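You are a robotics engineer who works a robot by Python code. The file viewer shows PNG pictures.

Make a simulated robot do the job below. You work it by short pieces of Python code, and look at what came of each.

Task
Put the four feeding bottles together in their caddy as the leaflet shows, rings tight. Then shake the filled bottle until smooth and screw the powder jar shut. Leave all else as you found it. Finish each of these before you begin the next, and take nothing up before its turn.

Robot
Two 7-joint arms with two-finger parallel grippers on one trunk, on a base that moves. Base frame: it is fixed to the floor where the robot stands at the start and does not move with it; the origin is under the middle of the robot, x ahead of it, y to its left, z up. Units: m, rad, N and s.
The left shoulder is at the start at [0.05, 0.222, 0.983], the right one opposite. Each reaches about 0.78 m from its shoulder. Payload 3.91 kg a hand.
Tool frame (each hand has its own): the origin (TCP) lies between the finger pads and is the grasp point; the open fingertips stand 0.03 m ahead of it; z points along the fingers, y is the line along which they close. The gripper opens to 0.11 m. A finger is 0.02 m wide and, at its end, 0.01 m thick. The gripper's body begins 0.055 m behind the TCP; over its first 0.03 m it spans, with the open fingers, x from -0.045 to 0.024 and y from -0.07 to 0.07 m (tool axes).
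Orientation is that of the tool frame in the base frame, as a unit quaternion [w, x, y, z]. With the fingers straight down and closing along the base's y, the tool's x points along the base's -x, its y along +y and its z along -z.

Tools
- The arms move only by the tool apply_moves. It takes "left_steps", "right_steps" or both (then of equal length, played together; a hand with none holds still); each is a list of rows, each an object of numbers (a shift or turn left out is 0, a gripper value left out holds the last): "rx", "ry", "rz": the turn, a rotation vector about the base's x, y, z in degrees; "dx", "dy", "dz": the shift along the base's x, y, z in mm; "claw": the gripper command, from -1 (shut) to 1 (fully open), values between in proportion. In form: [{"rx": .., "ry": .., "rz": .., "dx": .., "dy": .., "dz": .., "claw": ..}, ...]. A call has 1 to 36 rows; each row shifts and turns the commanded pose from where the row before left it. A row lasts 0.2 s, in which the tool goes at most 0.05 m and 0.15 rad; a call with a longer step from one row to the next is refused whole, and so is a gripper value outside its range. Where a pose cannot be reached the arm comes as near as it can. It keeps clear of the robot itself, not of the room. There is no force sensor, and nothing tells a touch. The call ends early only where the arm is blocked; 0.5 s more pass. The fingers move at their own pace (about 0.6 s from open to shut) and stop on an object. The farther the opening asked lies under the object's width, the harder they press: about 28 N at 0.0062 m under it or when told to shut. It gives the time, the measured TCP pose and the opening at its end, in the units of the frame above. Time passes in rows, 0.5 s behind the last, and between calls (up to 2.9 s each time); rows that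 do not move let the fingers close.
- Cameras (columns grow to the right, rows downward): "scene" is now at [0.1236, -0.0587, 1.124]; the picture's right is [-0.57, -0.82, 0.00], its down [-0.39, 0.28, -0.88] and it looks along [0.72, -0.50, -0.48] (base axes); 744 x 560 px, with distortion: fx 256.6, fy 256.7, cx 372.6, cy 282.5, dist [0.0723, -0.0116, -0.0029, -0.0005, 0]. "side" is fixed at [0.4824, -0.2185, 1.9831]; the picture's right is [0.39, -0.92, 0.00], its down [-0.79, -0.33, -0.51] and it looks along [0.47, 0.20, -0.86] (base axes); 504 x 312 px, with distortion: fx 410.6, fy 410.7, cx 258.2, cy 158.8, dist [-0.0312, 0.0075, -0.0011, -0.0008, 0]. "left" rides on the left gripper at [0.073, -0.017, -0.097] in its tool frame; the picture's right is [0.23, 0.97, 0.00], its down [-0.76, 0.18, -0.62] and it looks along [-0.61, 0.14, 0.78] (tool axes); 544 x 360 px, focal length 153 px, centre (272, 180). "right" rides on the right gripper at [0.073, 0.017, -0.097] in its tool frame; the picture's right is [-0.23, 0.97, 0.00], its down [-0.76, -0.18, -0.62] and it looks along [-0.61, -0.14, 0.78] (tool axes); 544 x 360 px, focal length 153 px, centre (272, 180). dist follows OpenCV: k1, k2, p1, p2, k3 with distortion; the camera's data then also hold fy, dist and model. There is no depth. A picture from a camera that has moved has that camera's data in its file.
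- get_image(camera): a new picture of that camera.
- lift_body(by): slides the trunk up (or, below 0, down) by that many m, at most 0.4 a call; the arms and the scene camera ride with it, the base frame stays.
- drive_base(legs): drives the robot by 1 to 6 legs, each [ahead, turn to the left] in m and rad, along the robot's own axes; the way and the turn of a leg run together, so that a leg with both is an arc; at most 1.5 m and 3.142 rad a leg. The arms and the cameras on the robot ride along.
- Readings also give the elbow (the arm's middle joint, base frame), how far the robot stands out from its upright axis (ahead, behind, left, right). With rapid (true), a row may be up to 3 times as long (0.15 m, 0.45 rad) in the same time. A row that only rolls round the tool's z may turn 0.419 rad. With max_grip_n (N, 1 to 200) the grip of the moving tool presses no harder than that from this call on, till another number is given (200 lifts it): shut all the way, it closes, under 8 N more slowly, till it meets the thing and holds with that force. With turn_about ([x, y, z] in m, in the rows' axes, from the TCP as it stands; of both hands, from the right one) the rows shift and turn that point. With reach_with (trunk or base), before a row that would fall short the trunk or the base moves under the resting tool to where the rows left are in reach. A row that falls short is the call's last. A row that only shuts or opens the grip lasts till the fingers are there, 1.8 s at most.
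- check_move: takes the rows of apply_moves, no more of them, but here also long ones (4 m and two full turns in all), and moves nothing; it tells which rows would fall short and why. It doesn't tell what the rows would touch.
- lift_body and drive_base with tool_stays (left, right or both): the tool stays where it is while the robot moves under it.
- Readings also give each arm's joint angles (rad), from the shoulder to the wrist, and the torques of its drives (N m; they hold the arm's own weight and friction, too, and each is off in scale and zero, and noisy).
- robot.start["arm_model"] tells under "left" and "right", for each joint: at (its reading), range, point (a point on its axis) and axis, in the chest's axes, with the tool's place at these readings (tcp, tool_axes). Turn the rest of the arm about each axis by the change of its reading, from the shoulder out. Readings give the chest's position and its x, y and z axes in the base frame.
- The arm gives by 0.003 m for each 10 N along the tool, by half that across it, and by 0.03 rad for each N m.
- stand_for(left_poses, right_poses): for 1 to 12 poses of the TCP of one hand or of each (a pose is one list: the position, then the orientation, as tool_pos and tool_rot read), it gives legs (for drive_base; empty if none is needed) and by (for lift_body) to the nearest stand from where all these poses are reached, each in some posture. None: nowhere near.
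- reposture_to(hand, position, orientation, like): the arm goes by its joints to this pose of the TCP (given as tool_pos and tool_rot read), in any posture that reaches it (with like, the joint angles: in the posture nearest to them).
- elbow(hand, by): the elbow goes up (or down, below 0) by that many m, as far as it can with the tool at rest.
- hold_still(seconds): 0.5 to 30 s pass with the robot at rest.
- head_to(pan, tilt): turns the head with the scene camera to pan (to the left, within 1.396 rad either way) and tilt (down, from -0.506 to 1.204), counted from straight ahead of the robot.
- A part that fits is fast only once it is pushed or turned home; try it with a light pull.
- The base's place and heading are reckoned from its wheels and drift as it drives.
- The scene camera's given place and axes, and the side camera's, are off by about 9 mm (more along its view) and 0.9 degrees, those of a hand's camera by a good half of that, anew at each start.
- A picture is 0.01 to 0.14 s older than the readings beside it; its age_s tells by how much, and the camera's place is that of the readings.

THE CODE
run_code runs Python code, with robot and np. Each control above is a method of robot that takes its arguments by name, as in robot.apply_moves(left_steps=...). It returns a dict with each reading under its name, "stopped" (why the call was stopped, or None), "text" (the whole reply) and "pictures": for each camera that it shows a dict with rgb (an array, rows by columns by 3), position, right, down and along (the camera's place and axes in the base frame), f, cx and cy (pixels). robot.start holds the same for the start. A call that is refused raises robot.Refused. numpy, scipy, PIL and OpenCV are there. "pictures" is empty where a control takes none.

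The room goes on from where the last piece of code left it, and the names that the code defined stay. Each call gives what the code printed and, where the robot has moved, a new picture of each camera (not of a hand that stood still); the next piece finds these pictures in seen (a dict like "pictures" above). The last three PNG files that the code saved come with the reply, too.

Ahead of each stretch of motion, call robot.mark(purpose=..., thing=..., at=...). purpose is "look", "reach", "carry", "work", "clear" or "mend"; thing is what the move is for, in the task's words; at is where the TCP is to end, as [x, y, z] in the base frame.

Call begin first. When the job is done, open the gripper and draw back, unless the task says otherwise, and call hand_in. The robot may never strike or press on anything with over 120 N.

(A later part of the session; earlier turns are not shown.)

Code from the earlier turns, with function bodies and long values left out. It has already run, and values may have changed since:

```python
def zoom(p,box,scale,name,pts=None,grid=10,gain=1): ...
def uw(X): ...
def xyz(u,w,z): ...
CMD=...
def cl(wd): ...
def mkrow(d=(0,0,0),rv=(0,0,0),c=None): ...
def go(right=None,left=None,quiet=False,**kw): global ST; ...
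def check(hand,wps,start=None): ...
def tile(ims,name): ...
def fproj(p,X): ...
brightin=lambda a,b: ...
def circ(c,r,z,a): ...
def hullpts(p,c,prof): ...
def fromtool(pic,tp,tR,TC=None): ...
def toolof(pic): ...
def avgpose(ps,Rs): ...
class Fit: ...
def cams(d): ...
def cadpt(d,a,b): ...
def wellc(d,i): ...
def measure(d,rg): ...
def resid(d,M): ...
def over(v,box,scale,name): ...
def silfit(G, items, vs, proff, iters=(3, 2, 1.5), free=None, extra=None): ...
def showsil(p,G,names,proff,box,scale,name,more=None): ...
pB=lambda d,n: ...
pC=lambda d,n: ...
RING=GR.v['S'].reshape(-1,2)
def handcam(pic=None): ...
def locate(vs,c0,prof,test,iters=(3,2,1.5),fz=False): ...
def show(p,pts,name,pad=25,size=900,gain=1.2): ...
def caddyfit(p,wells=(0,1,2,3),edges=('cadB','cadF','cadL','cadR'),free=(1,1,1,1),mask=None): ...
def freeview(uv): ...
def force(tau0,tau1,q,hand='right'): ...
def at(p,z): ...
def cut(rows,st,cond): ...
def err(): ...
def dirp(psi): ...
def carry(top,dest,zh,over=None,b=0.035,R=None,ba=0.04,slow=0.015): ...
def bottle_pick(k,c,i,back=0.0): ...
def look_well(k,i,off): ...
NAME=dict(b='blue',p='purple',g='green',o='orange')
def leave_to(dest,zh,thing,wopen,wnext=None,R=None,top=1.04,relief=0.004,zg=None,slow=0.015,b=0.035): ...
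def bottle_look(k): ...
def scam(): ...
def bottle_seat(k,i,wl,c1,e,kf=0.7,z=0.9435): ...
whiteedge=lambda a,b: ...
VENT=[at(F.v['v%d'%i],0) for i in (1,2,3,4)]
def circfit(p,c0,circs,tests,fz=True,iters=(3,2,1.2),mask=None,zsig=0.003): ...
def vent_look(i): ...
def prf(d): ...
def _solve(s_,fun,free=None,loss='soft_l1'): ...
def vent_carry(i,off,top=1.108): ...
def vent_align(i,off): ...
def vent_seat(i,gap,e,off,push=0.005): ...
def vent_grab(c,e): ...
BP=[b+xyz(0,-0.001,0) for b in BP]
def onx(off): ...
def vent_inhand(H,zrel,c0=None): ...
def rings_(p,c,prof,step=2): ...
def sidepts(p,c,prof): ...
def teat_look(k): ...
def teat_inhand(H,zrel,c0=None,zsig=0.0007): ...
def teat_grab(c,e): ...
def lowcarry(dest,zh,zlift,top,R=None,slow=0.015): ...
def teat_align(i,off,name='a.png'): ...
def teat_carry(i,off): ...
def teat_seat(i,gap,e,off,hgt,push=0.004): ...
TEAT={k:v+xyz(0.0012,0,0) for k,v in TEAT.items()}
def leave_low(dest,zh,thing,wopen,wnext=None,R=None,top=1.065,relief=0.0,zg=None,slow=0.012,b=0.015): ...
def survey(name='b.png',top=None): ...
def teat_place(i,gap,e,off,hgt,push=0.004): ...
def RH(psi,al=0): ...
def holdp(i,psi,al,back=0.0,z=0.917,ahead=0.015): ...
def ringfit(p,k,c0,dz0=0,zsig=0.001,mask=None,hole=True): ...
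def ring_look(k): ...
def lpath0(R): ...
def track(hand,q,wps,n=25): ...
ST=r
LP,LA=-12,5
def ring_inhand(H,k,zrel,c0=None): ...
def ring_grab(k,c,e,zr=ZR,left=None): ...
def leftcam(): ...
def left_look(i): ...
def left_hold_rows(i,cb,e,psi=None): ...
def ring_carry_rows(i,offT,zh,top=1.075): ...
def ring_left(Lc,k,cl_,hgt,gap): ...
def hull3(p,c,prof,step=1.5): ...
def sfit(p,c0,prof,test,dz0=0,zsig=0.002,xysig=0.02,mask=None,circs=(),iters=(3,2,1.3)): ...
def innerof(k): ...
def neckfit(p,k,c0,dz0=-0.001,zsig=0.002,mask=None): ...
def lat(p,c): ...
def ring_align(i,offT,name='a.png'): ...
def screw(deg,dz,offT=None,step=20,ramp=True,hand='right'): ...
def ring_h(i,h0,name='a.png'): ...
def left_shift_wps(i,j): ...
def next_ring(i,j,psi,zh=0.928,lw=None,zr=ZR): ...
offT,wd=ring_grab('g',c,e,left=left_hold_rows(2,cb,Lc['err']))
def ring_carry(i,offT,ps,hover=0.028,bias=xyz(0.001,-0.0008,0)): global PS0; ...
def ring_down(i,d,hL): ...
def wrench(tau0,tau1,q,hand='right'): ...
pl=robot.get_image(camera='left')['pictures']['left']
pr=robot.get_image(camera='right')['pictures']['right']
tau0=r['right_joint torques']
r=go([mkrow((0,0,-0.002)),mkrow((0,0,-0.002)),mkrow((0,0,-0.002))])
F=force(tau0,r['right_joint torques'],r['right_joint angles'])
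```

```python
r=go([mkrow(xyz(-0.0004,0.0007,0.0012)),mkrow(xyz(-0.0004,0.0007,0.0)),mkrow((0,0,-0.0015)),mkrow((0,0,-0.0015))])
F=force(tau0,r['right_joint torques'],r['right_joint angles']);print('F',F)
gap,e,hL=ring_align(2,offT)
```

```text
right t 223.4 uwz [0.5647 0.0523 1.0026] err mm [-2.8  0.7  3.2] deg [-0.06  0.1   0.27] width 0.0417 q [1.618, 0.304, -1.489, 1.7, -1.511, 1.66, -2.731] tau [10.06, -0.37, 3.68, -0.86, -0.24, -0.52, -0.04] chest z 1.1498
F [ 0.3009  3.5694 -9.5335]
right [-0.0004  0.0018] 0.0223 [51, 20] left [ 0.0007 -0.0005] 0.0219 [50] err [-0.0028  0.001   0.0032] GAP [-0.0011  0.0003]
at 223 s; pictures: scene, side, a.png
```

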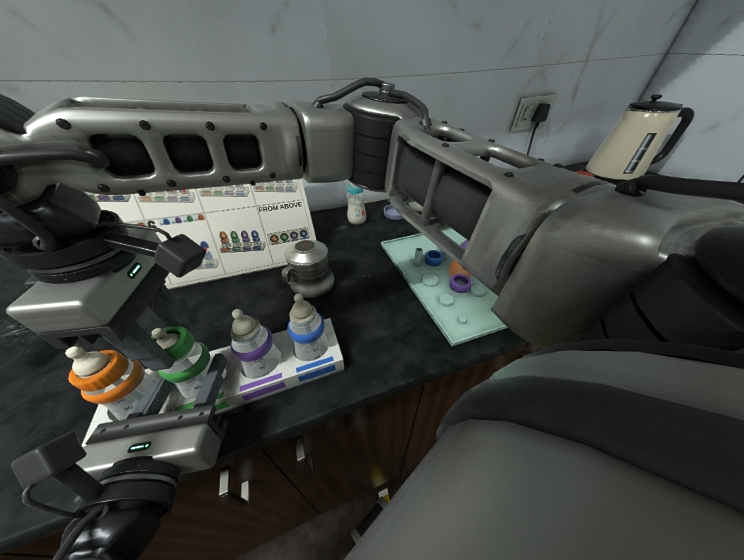

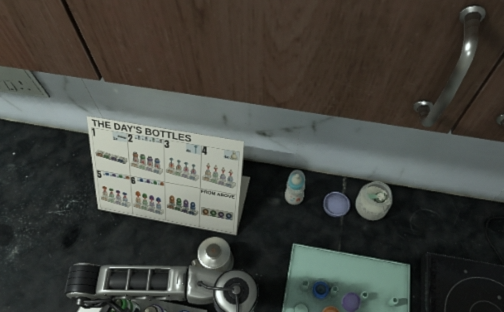

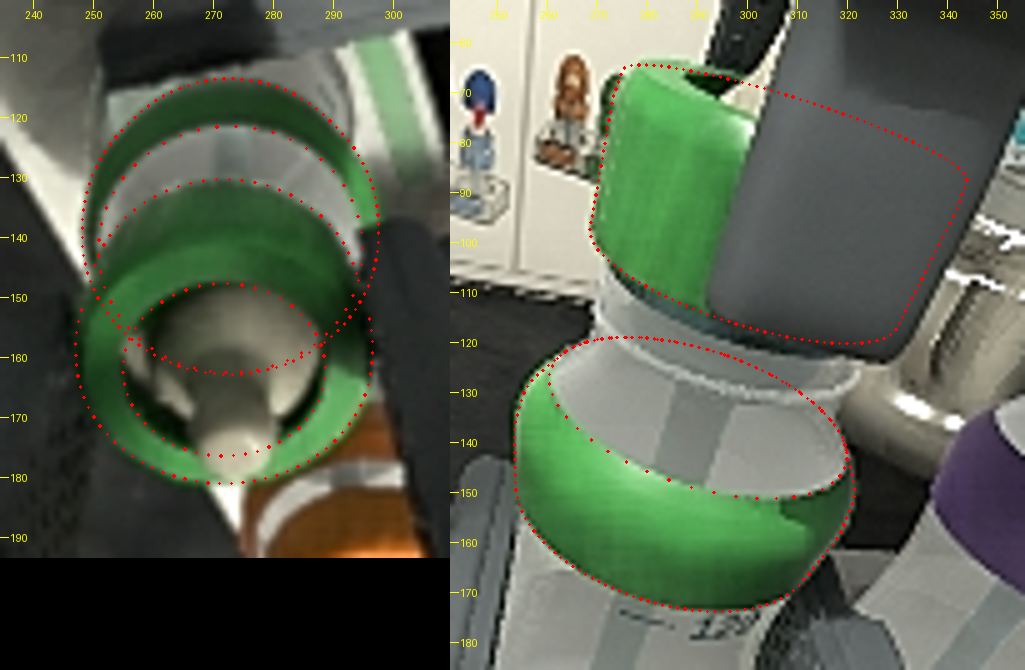

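```python
r=go([mkrow(xyz(-0.0004,0,0.0028)),mkrow(xyz(-0.0008,-0.0001,0.0)),mkrow((0,0,-0.0015)),mkrow((0,0,-0.0015))])
F=force(tau0,r['right_joint torques'],r['right_joint angles']);print('F',F)
gap,e,hL=ring_align(2,offT)
```

```text
right t 224.4 uwz [0.5636 0.0517 1.0031] err mm [-2.6  0.2  3.9] deg [0.19 0.13 0.27] width 0.0417 q [1.616, 0.309, -1.489, 1.71, -1.513, 1.656, -2.726] tau [9.12, 0.52, 2.73, 0.43, 0.12, 0.07, -0.07] chest z 1.1498
F [ -2.9543  -4.2832 -11.5669]
right [0.0002 0.002 ] 0.0226 [52, 20] left [ 0.0011 -0.0006] 0.0219 [56] err [-0.0022  0.0007  0.0036] GAP [-0.0006  0.0003]
at 224 s; pictures: scene, left, side, a.png
```

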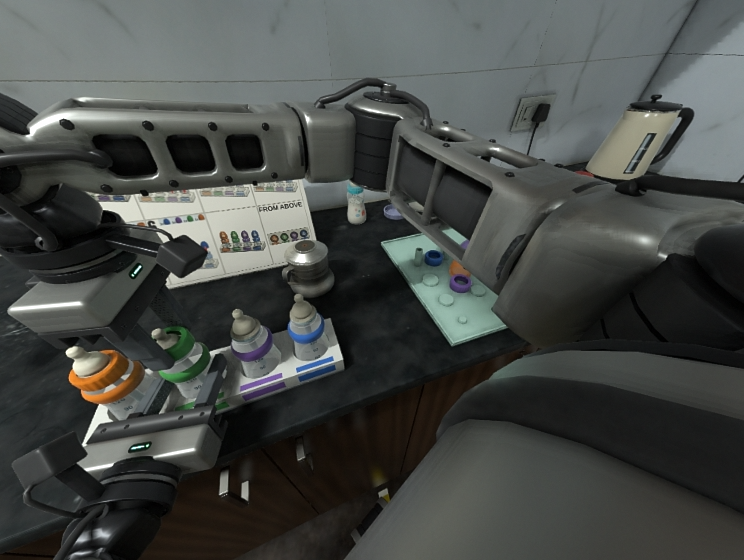

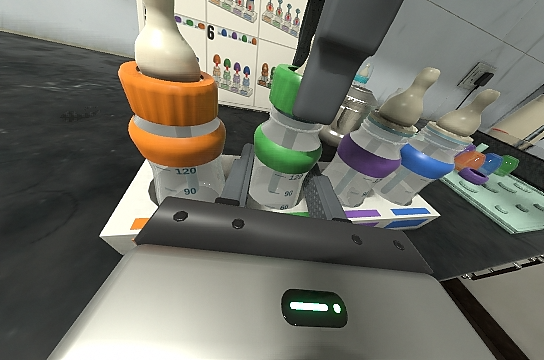

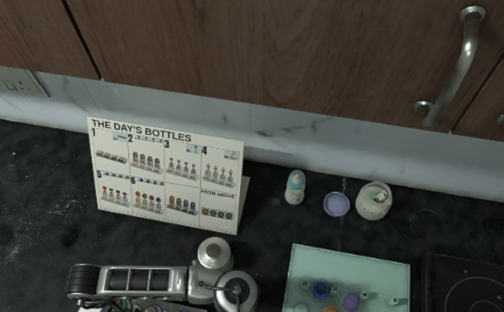

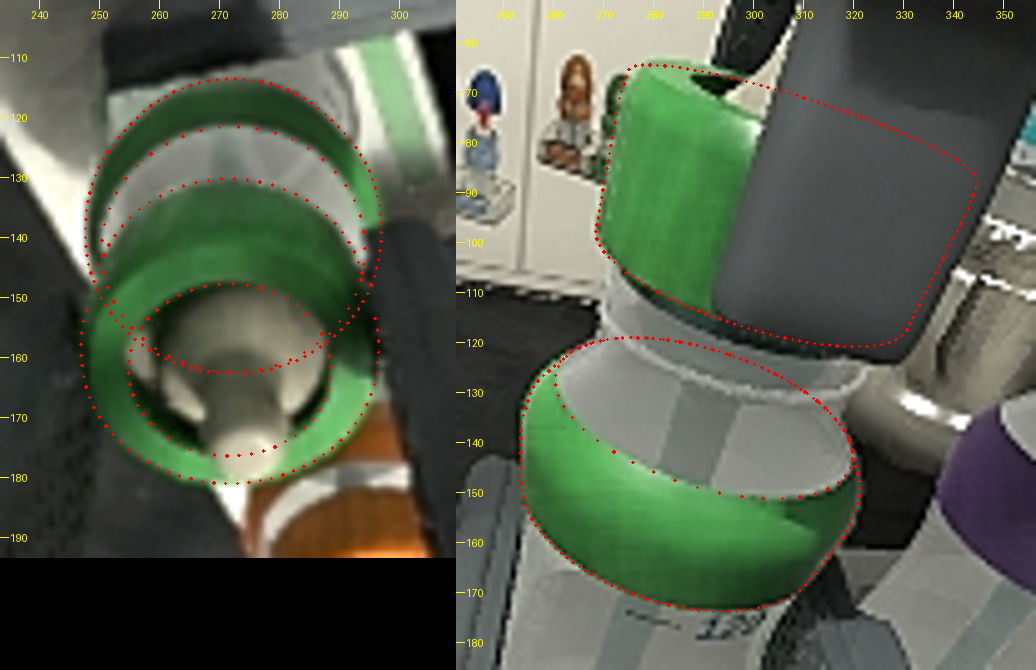

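```python
robot.mark(purpose='mend',thing='green ring',at=CMD['right'][0].tolist())
r=go([mkrow((0,0,0.004)),mkrow((0,0,0.0035))])
F=force(tau0,r['right_joint torques'],r['right_joint angles']);print('F',F)
gap,e,hL=ring_align(2,offT)
pl=robot.get_image(camera='left')['pictures']['left'];pr=robot.get_image(camera='right')['pictures']['right']
tile([zoom(pl,(258,50,345,145),8,'b.png',gain=1.1),zoom(pr,(240,125,305,195),11,'b.png',gain=1.8)],'b.png')
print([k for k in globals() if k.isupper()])
```

```text
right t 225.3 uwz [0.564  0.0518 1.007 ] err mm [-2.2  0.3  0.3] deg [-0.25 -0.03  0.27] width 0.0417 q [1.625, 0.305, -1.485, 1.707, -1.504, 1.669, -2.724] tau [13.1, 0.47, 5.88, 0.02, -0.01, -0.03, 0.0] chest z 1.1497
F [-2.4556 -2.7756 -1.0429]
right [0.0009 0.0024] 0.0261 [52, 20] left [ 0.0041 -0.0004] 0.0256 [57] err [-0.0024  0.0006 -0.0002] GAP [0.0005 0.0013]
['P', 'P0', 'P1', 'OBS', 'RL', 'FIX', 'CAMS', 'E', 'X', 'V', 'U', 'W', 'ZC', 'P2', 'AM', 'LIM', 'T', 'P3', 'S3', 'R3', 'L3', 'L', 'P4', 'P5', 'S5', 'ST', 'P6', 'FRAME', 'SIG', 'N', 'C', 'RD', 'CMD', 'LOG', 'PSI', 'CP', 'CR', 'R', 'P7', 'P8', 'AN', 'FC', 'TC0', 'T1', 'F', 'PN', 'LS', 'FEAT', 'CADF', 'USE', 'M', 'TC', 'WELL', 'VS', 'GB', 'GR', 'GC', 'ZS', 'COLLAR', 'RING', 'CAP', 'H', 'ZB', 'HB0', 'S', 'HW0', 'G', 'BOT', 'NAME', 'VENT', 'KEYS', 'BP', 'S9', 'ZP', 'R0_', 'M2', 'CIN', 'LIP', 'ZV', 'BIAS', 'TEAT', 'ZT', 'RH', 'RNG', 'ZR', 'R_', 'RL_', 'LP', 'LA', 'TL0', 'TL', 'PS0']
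at 225 s; pictures: scene, right, side, a.png, b.png
```

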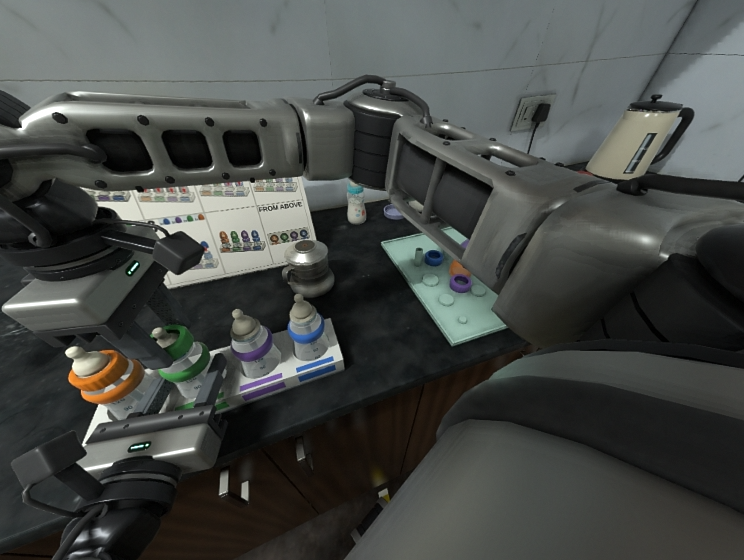

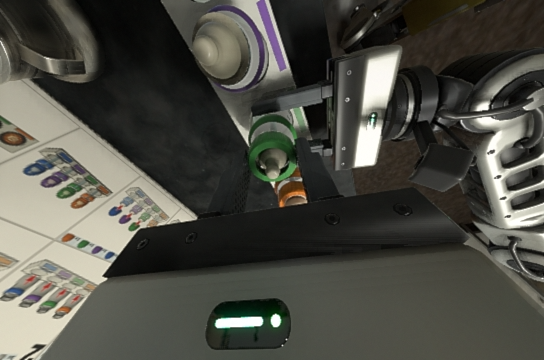

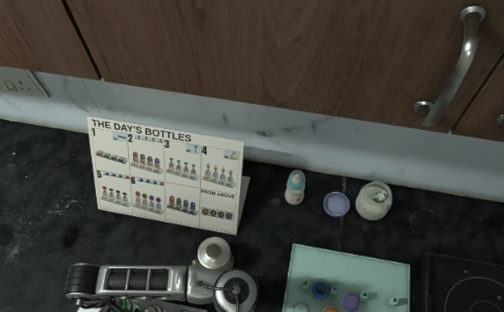

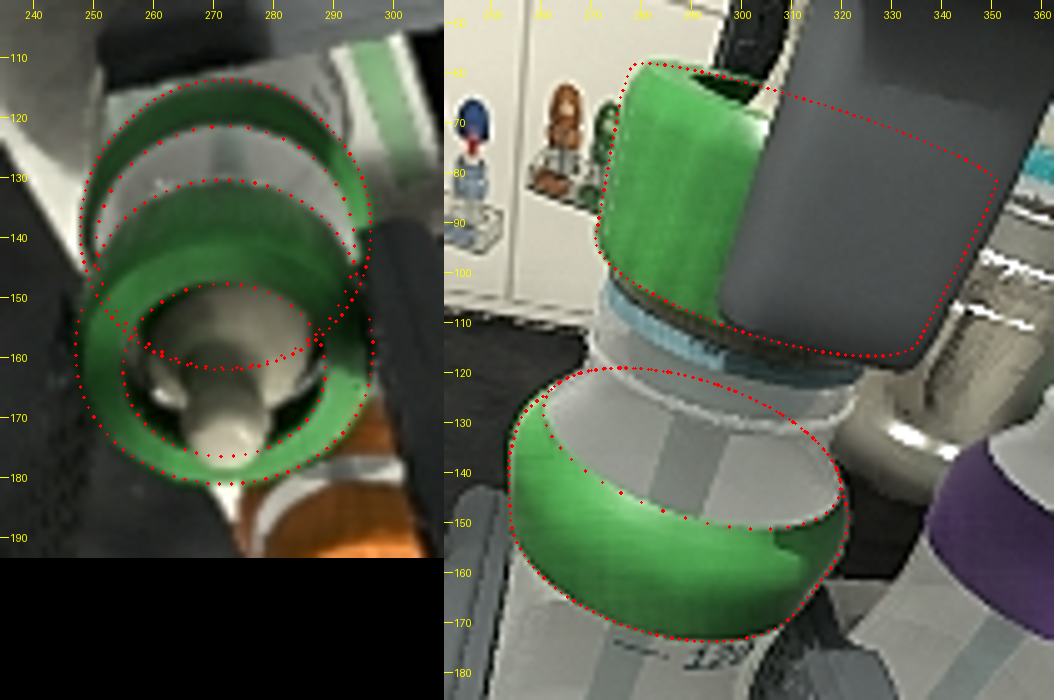

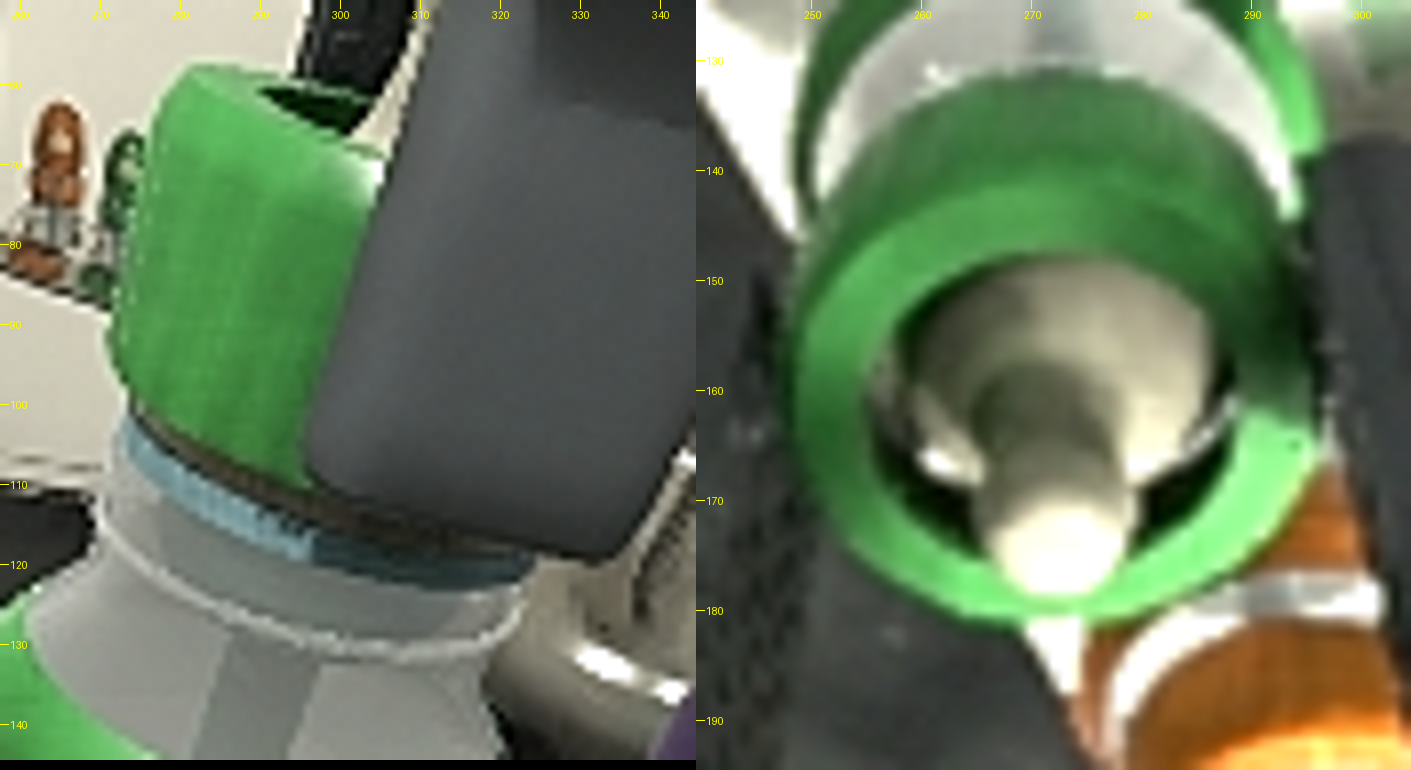

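```python
Lc=leftcam();k='g';i=2
cl_,pl,nl=neckfit(Lc,k,BP[i]-Lc['err'],-0.001-Lc['err'][2],zsig=0.002,mask=lambda uv:uv[:,1]>138)
print(uw(cl_),TEAT,VENT,RING)
A2=np.linspace(0,2*np.pi,90)
pts=[fproj(Lc,circ(cl_[:2],r_,z_+cl_[2],A2)) for r_,z_ in [(0.018,0.9605),(0.018,0.9685),(0.018,0.973),(0.021,0.9675+0.0071)]]
a=zoom(Lc,(262,80,340,140),16,'a.png',pts=np.vstack(pts),gain=1.1)
zoom(Lc,(262,80,340,140),16,'b.png',gain=1.1)
```

```text
[ 0.5676  0.0515 -0.0023] {'A': array([ 0.8093, -0.4274,  0.    ]), 'B': array([ 0.7209, -0.3594,  0.    ]), 'C': array([ 0.7272, -0.4291,  0.    ]), 'D': array([ 0.6508, -0.4859,  0.    ])} [array([ 0.7829, -0.2259,  0.    ]), array([ 0.7983, -0.3009,  0.    ]), array([ 0.8134, -0.375 ,  0.    ]), array([ 0.8286, -0.4493,  0.    ])] [[0.021  0.8647]
 [0.0212 0.8787]
 [0.0208 0.8814]]
at 225 s; pictures: a.png, b.png
```

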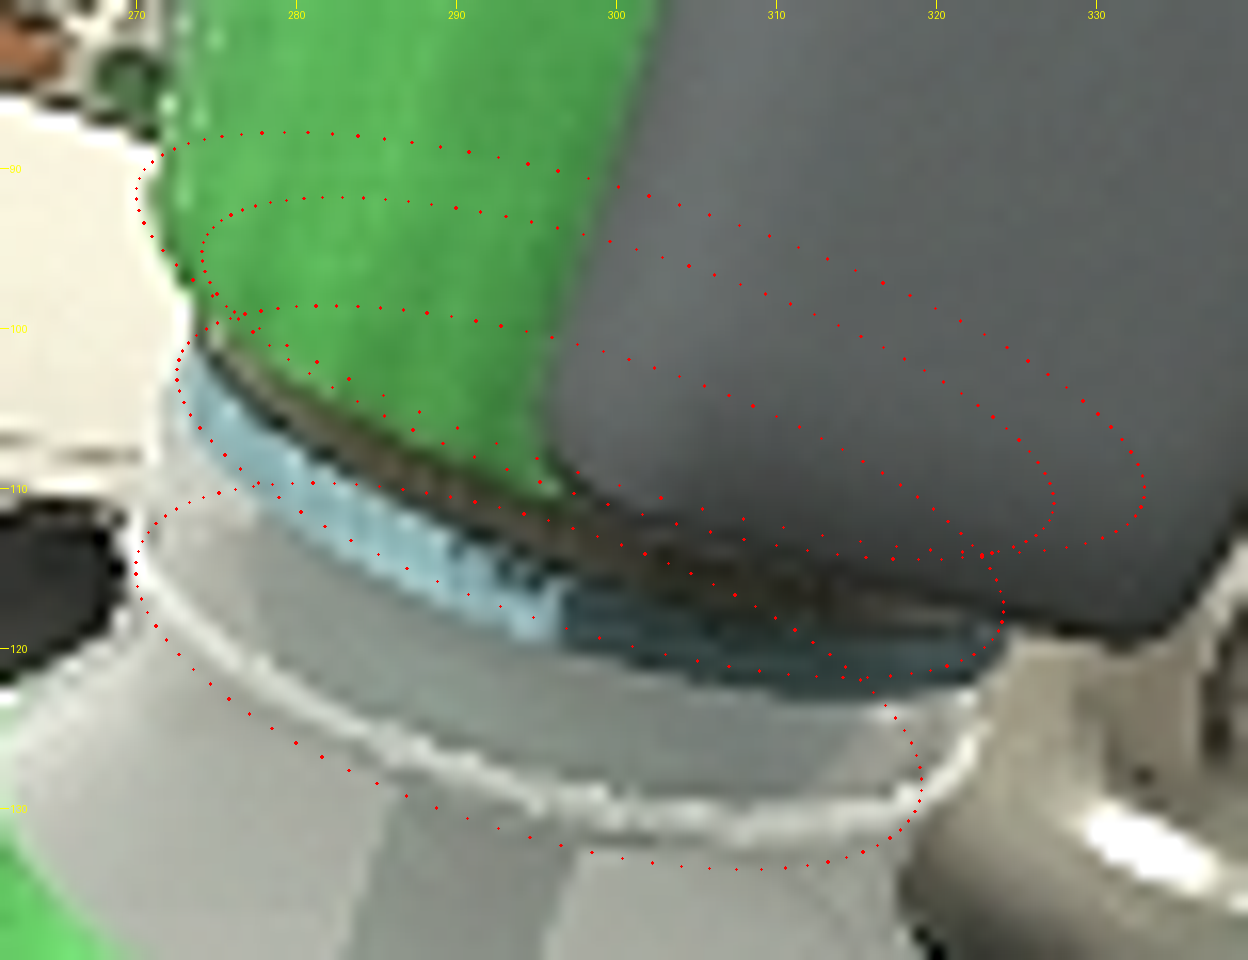

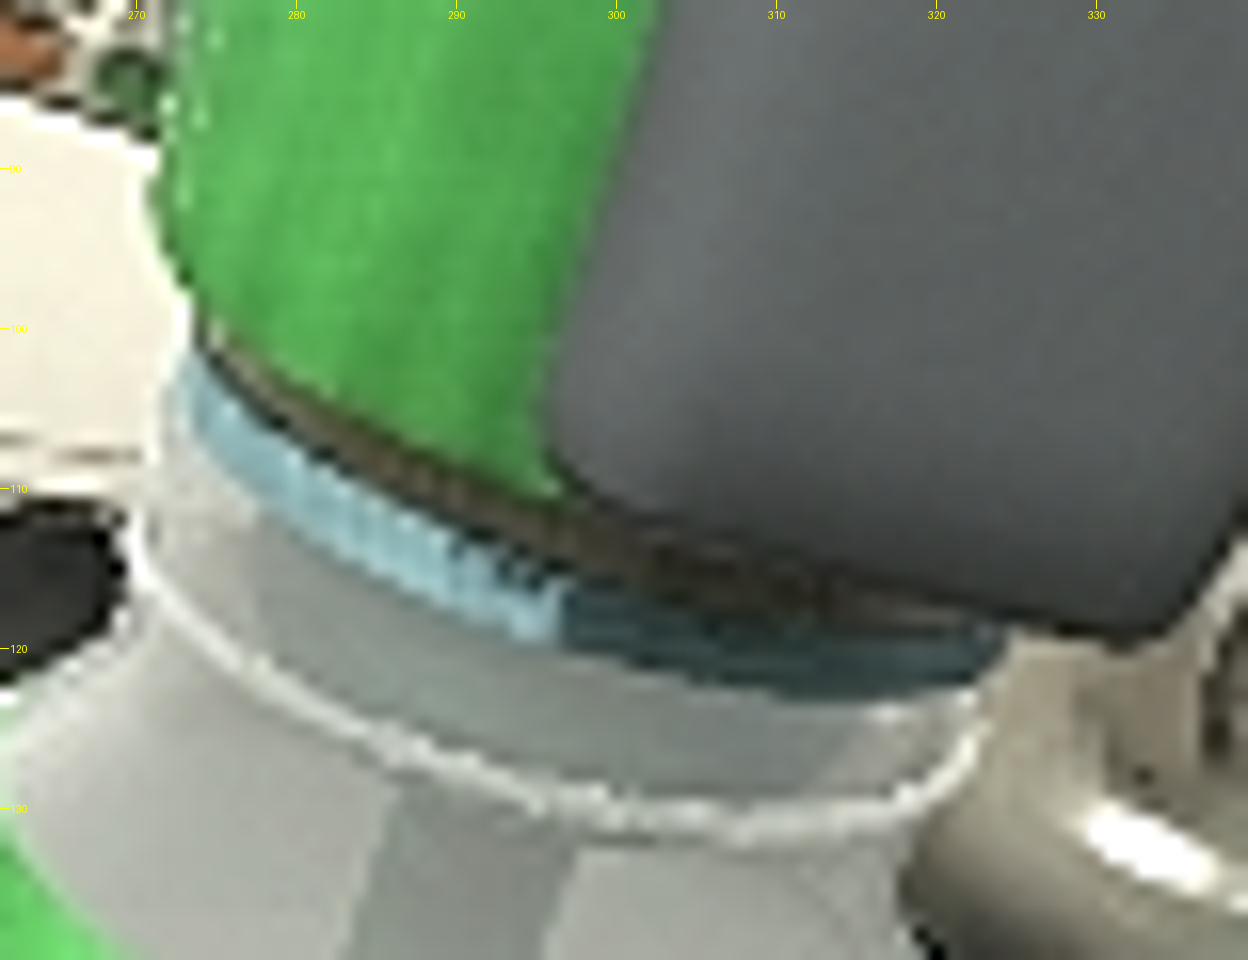

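```python
robot.mark(purpose='carry',thing='green ring',at=(CMD['right'][0]-[0,0,0.014]).tolist())
tau0=r['right_joint torques']
r=go([mkrow(xyz(0,0.0008,-0.0005)),mkrow((0,0,-0.002)),mkrow((0,0,-0.002)),mkrow((0,0,-0.002))])
F=force(tau0,r['right_joint torques'],r['right_joint angles']);print('F',F)
gap,e,hL=ring_align(2,offT)
```

```text
right t 226.5 uwz [0.5637 0.0545 0.9989] err mm [-2.6  2.2 -1.3] deg [-0.25 -0.03  0.27] width 0.0417 q [1.614, 0.302, -1.492, 1.707, -1.517, 1.658, -2.724] tau [13.25, 1.11, 6.03, -0.46, 0.01, 0.0, -0.07] chest z 1.1497
F [ 1.9361 -0.2854  0.6469]
right [0.0011 0.0013] 0.0197 [54, 20] left [ 0.0053 -0.0017] 0.0202 [53] err [-0.0024  0.0015 -0.0003] GAP [0.0008 0.0004]
at 227 s; pictures: scene, right, side, a.png
```

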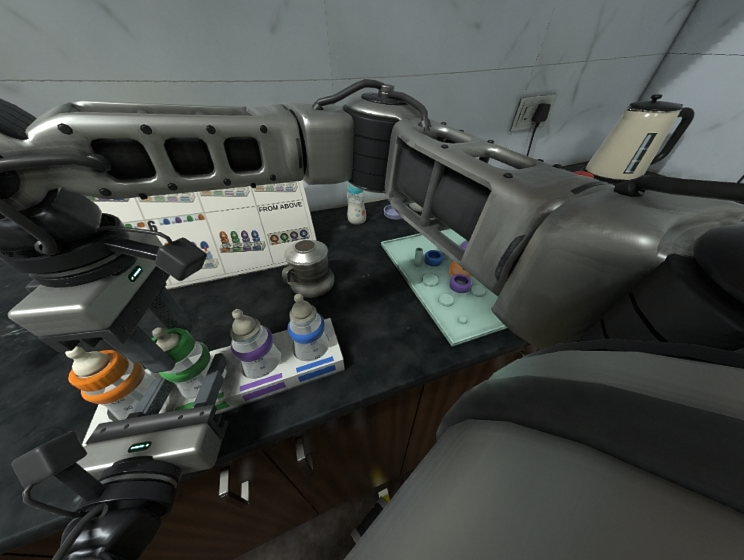

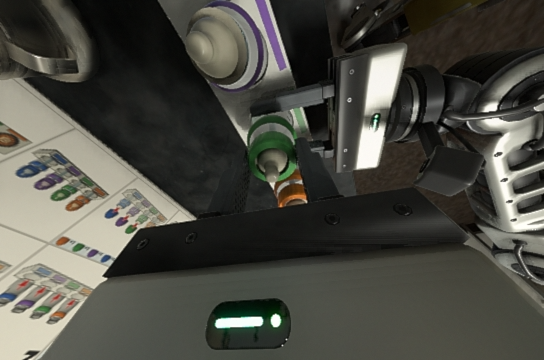

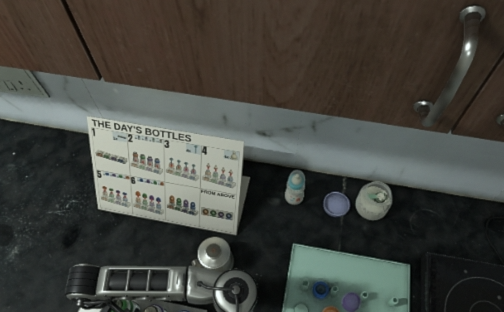

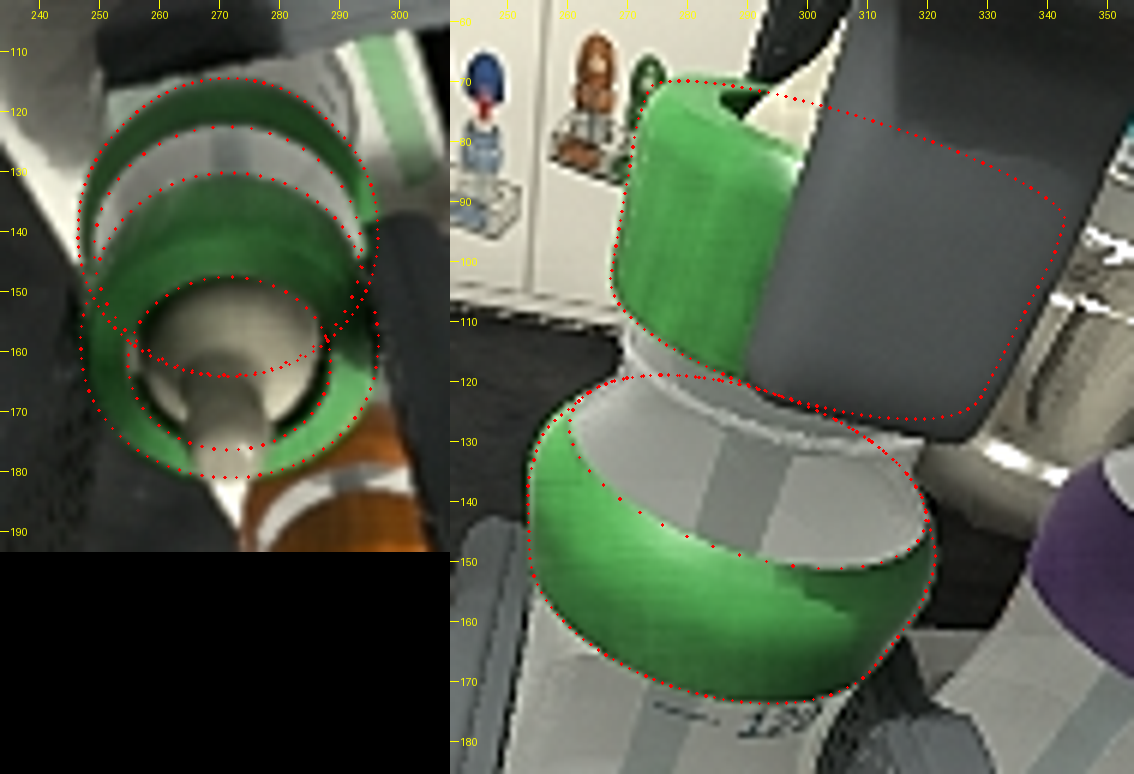

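```python
def to_thread(i,hL,d=np.zeros(3)):
    dz=hL-0.0112
    r=go([mkrow(d+[0,0,-0.35*dz]),mkrow((0,0,-0.3*dz)),mkrow((0,0,-0.22*dz)),mkrow((0,0,-0.13*dz))])
    F=force(tau0,r['right_joint torques'],r['right_joint angles']);print('F',F)
    return (F,)+ring_align(i,offT)
def stroke1(i,deg=320):
    robot.mark(purpose='work',thing=NAME[i]+' ring',at=(CMD['right'][0]+[0,0,-0.004]).tolist())
    r=go(screw(-deg,-0.0029*deg/320,offT*0.5,step=22))
    print('F',force(tau0,r['right_joint torques'],r['right_joint angles']),'left',r['left_joint torques'],r['left_width'])
    return ring_h(i,0.009,'b.png')[0]
F,gap,e,hL=to_thread(2,0.020,xyz(0.0002,0,0))
if hL<0.0145 and F[2]>-10:
    print(ST['right joints allow a turn about the tool\'s z of'])
    h=stroke1(2)
```

```text
right t 227.5 uwz [0.5627 0.0539 0.9943] err mm [-3.7  1.6  2.9] deg [-0.29 -0.19  0.11] width 0.0417 q [1.604, 0.3, -1.503, 1.707, -1.531, 1.649, -2.721] tau [10.46, -0.01, 4.34, 0.35, 0.18, -0.64, 0.02] chest z 1.1498
F [-1.1554  0.3547 -7.103 ]
right [0.0007 0.0012] 0.0131 [53, 18] left [ 0.0052 -0.0017] 0.0142 [45] err [-0.003   0.0015  0.0024] GAP [0.0004 0.0005]
[5.76, -0.175]
right t 231.1 uwz [0.5656 0.0526 0.9915] err mm [-1.2  0.2  3. ] deg [-0.11 -0.34  0.28] width 0.0417 q [1.735, 0.302, -1.669, 1.71, -1.426, 1.503, 2.85] tau [11.39, 0.45, 3.95, -0.56, 0.24, 0.09, 0.02] chest z 1.1514
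F [ 2.425   2.4937 -4.5219] left [8.17, 0.22, 5.3, 5.55, -0.82, -0.19, 0.16] 0.0466
ring top over lip 0.009 gap [ 0.0004 -0.0006  0.    ] [59]
at 231 s; pictures: scene, right, side, a.png, b.png
```

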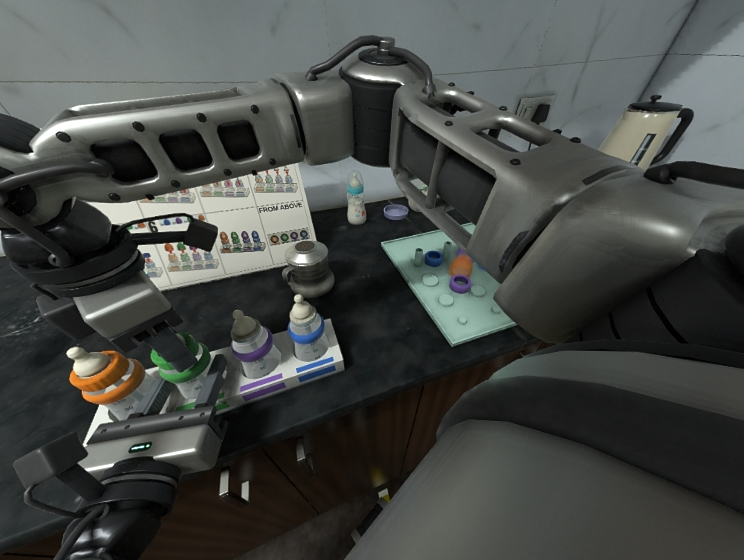

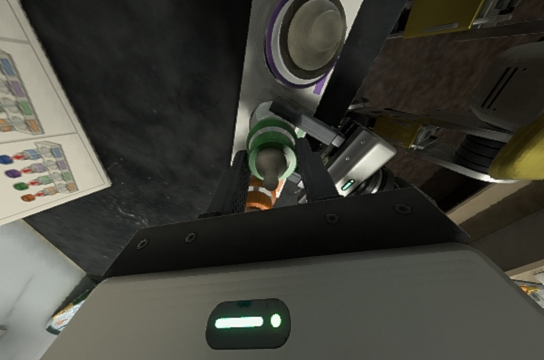

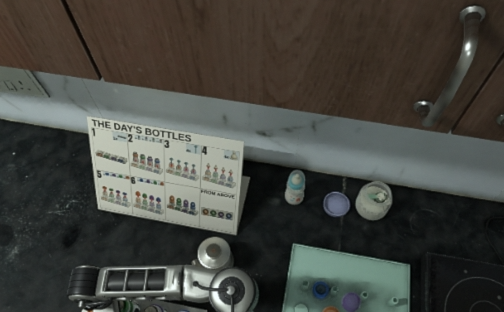

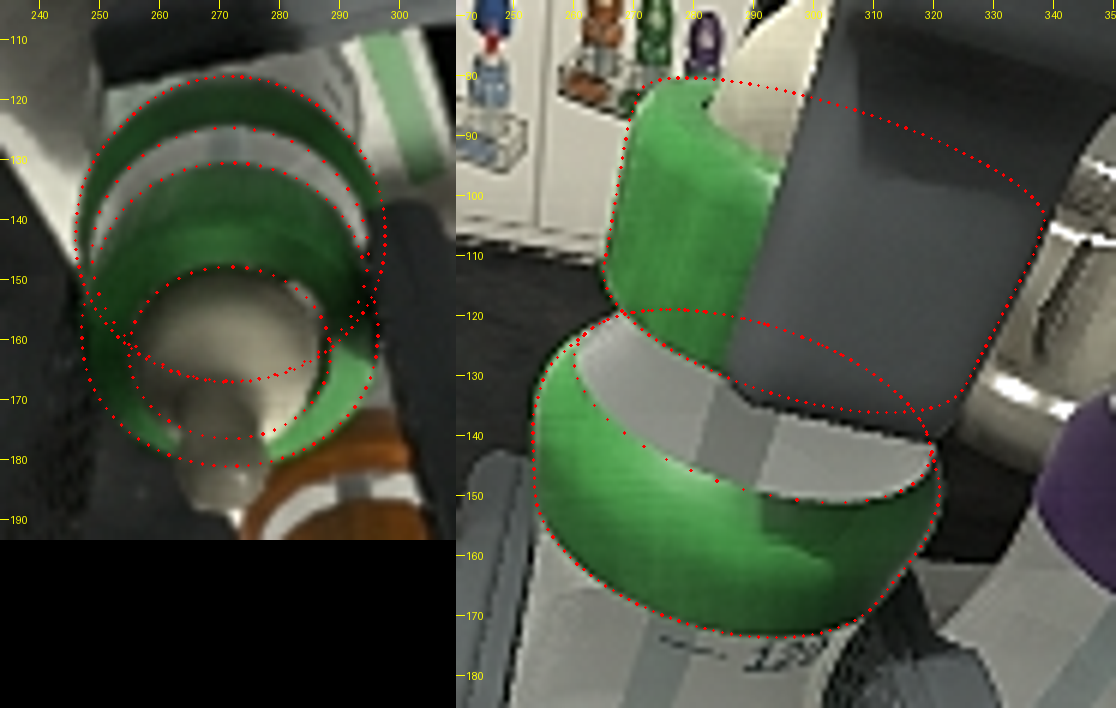

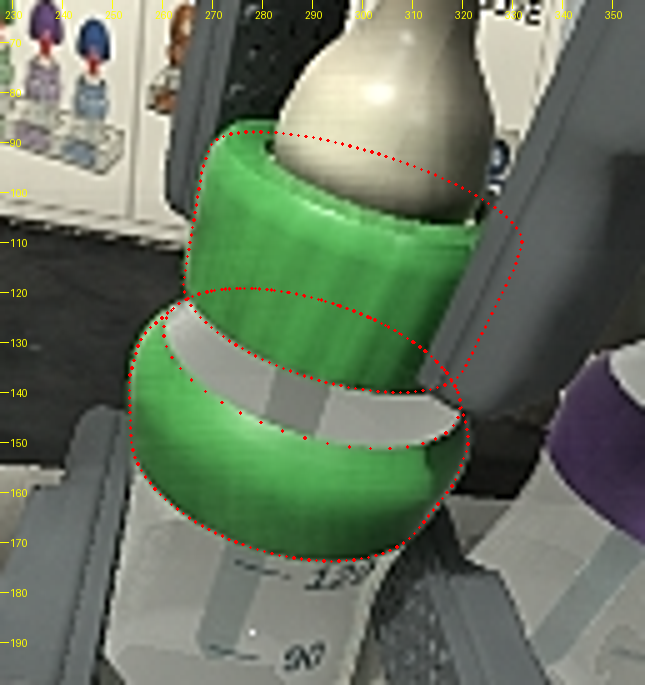

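```python
def stroke2(i,back=280,fwd=195,relief=0.002):
    robot.mark(purpose='work',thing=NAME[i]+' ring',at=CMD['right'][0].tolist())
    rows=[mkrow((0,0,relief),c=cl(0.054)),mkrow()]+screw(back,0,None,step=23.5)+[mkrow(c=cl(0.046)),mkrow(c=-1),mkrow()]
    rows2=screw(-fwd,-0.0018,None,step=22)
    r=go(rows+rows2)
    print('F',force(tau0,r['right_joint torques'],r['right_joint angles']),'left',r['left_joint torques'],r['left_width'])
    return ring_h(i,0.0075,'b.png')[0]
stroke2(2)
```

```text
right t 237.9 uwz [0.5646 0.0532 0.9888] err mm [-2.2  0.8  0.1] deg [ 0.14 -0.22  0.6 ] width 0.0415 q [1.688, 0.309, -1.607, 1.709, -1.464, 1.552, 1.358] tau [11.83, 0.18, 4.94, -0.75, 0.48, 0.0, 0.62] chest z 1.1487
F [ 0.332   3.7383 -2.2407] left [7.88, 1.64, 6.37, 3.59, -0.91, -1.26, 0.16] 0.0463
ring top over lip 0.0075 gap [0.0008 0.0003 0.    ] [50]
at 238 s; pictures: scene, right, side, b.png
```

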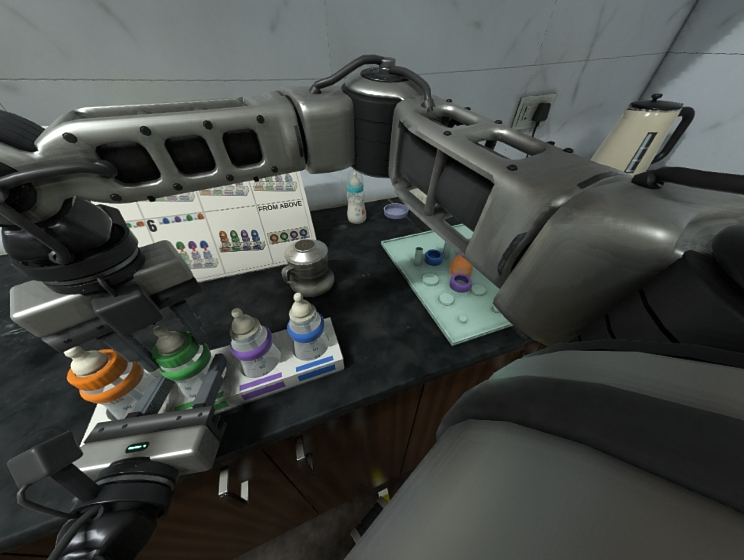

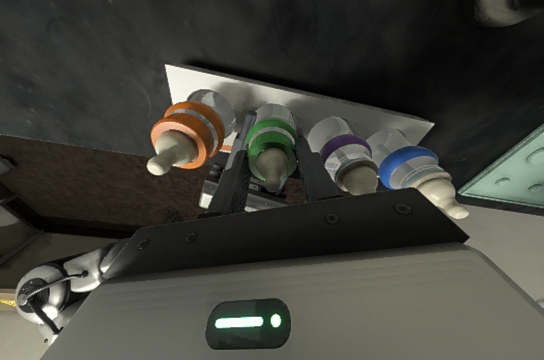

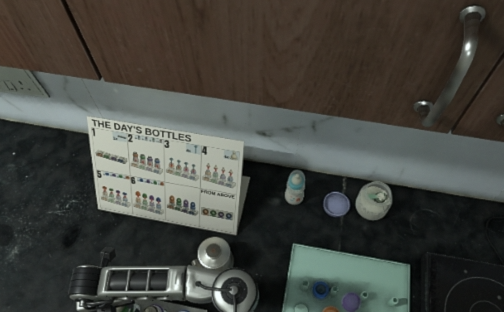

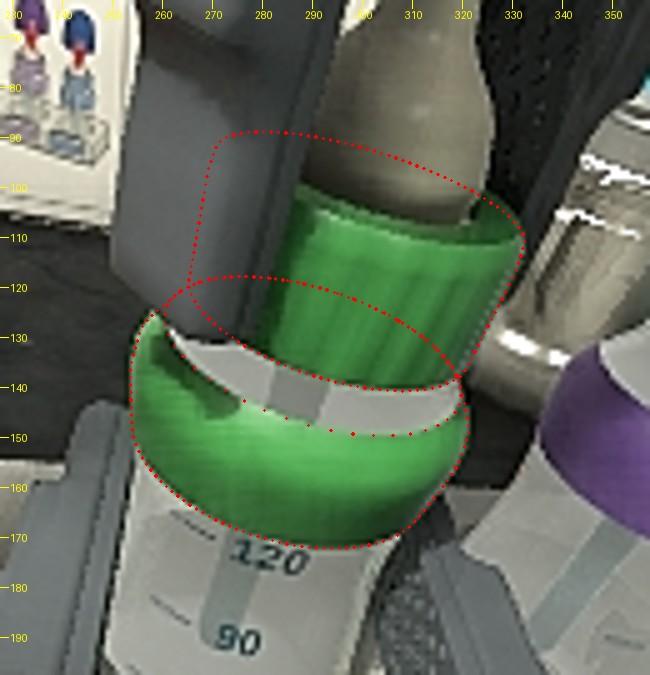

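```python
print(check('left',left_shift_wps(2,1)+[dict(p=holdp(1,LP,LA))]))
r=next_ring(2,1,-35,zh=0.93,zr=0.902)
c,e=ring_look('p')
Lc,cb,pb=left_look(1);show(Lc,pb,'b.png',pad=60,size=800,gain=1)
```

```text
every row is in reach
24 14
right t 243.4 uwz [ 0.621  -0.4282  0.9293] err mm [-1.9  0.8 -0.7] deg [ 0.06 -0.15  0.  ] width 0.0566 q [1.461, 1.815, -1.567, 2.004, -1.592, 1.464, -1.967] tau [3.44, 2.19, 5.64, 0.31, -0.01, -0.05, 0.03] chest z 1.1445
left t 243.4 uwz [ 0.5018 -0.0136  0.9222] err mm [ 0.1  0.2 -0.5] deg [-0.14  0.14  0.28] width 0.0625 q [0.721, 0.45, -1.761, 2.246, -0.826, -1.265, -1.677] tau [5.85, -0.46, 4.34, 5.01, -1.01, 0.03, 0.07] chest z 1.1445
ring [ 0.6235 -0.4282  0.0014] err [-0.0015  0.0007  0.0007] world [ 0.622  -0.4275  0.0021] map [ 0.6229 -0.429   0.    ] (74, 48)
left sees bottle [ 0.566  -0.0273 -0.0009] [60, 20] err [-0.0006  0.0014  0.0002] map [ 0.565  -0.0272  0.    ]
at 243 s; pictures: scene, right, left, side, a.png, b.png
```

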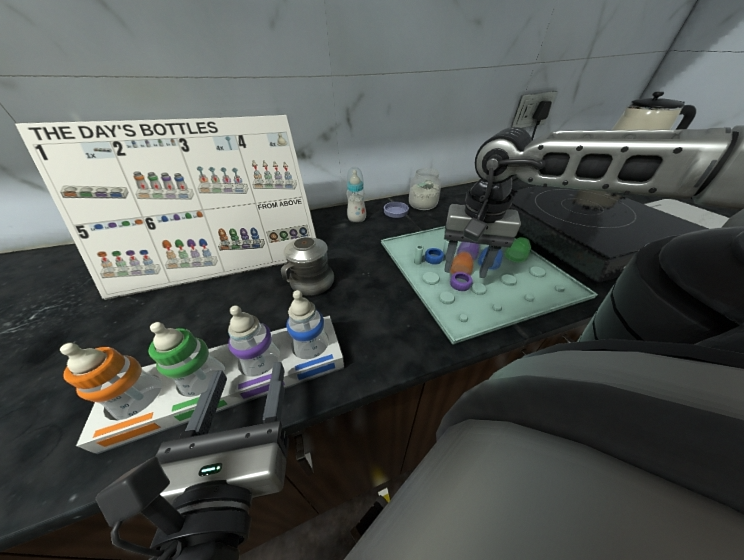

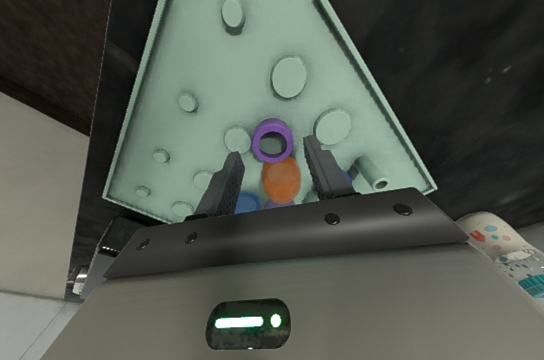

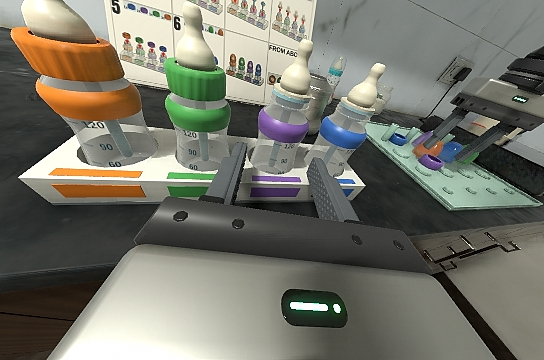

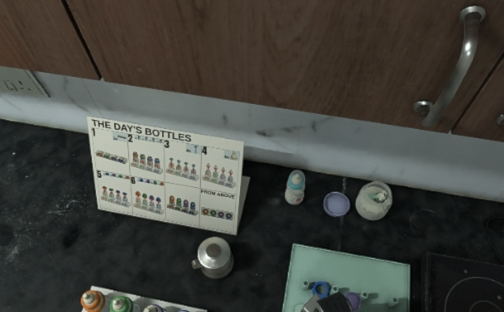

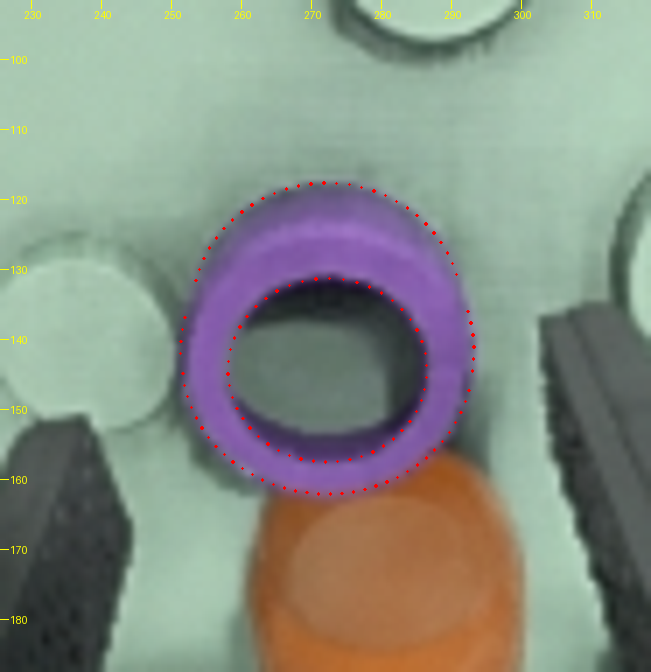

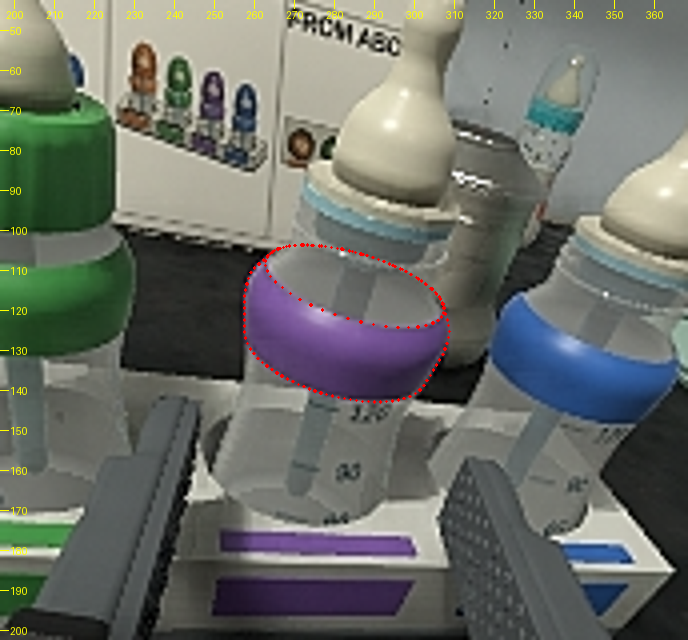

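```python
robot.mark(purpose='reach',thing='purple ring',at=at(c,0.904).tolist())
offT,wd=ring_grab('p',c,e,zr=0.9035,left=left_hold_rows(1,cb,Lc['err']))
print(offT,wd)
for ps in (85,80,75,70):
    w=ring_carry(1,offT,ps);t=track('right',np.array(ST['right_joint angles']),w);print(ps,t[-1])
```

```text
right t 246.1 uwz [ 0.6198 -0.4263  0.9047] err mm [-3.   1.5  0.4] deg [-0.14 -0.32  0.  ] width 0.0418 q [1.41, 1.799, -1.635, 1.998, -1.634, 1.353, -1.95] tau [3.01, 1.89, 4.37, 0.16, 0.01, -0.28, -0.02] chest z 1.1523
left t 246.1 uwz [ 0.5498 -0.0232  0.9188] err mm [-1.3  0.5 -0.1] deg [-0.26 -0.    0.2 ] width 0.0465 q [0.759, 0.37, -1.7, 2.075, -0.761, -1.171, -1.627] tau [7.27, -0.79, 5.66, 5.28, -1.07, -0.03, 0.1] chest z 1.1523
in hand [ 0.0026 -0.0017 -0.0229] (50, 48) err [-0.0023  0.0014  0.0021]
[-0.0031  0.0001  0.0229] 0.0418
85 (array([ 1.57,  0.57, -1.35,  1.97, -1.48,  1.77, -2.84]), np.float64(0.0), array([ 0.6053, -0.311 ,  1.1491]))
80 (array([ 1.58,  0.57, -1.36,  1.97, -1.48,  1.77, -2.76]), np.float64(0.0), array([ 0.6052, -0.3112,  1.1502]))
75 (array([ 1.58,  0.57, -1.36,  1.97, -1.48,  1.76, -2.67]), np.float64(0.0), array([ 0.6052, -0.3113,  1.1513]))
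70 (array([ 1.58,  0.57, -1.37,  1.97, -1.48,  1.76, -2.58]), np.float64(0.0), array([ 0.6051, -0.3114,  1.1524]))
at 246 s; pictures: scene, right, left, side, a.png
```

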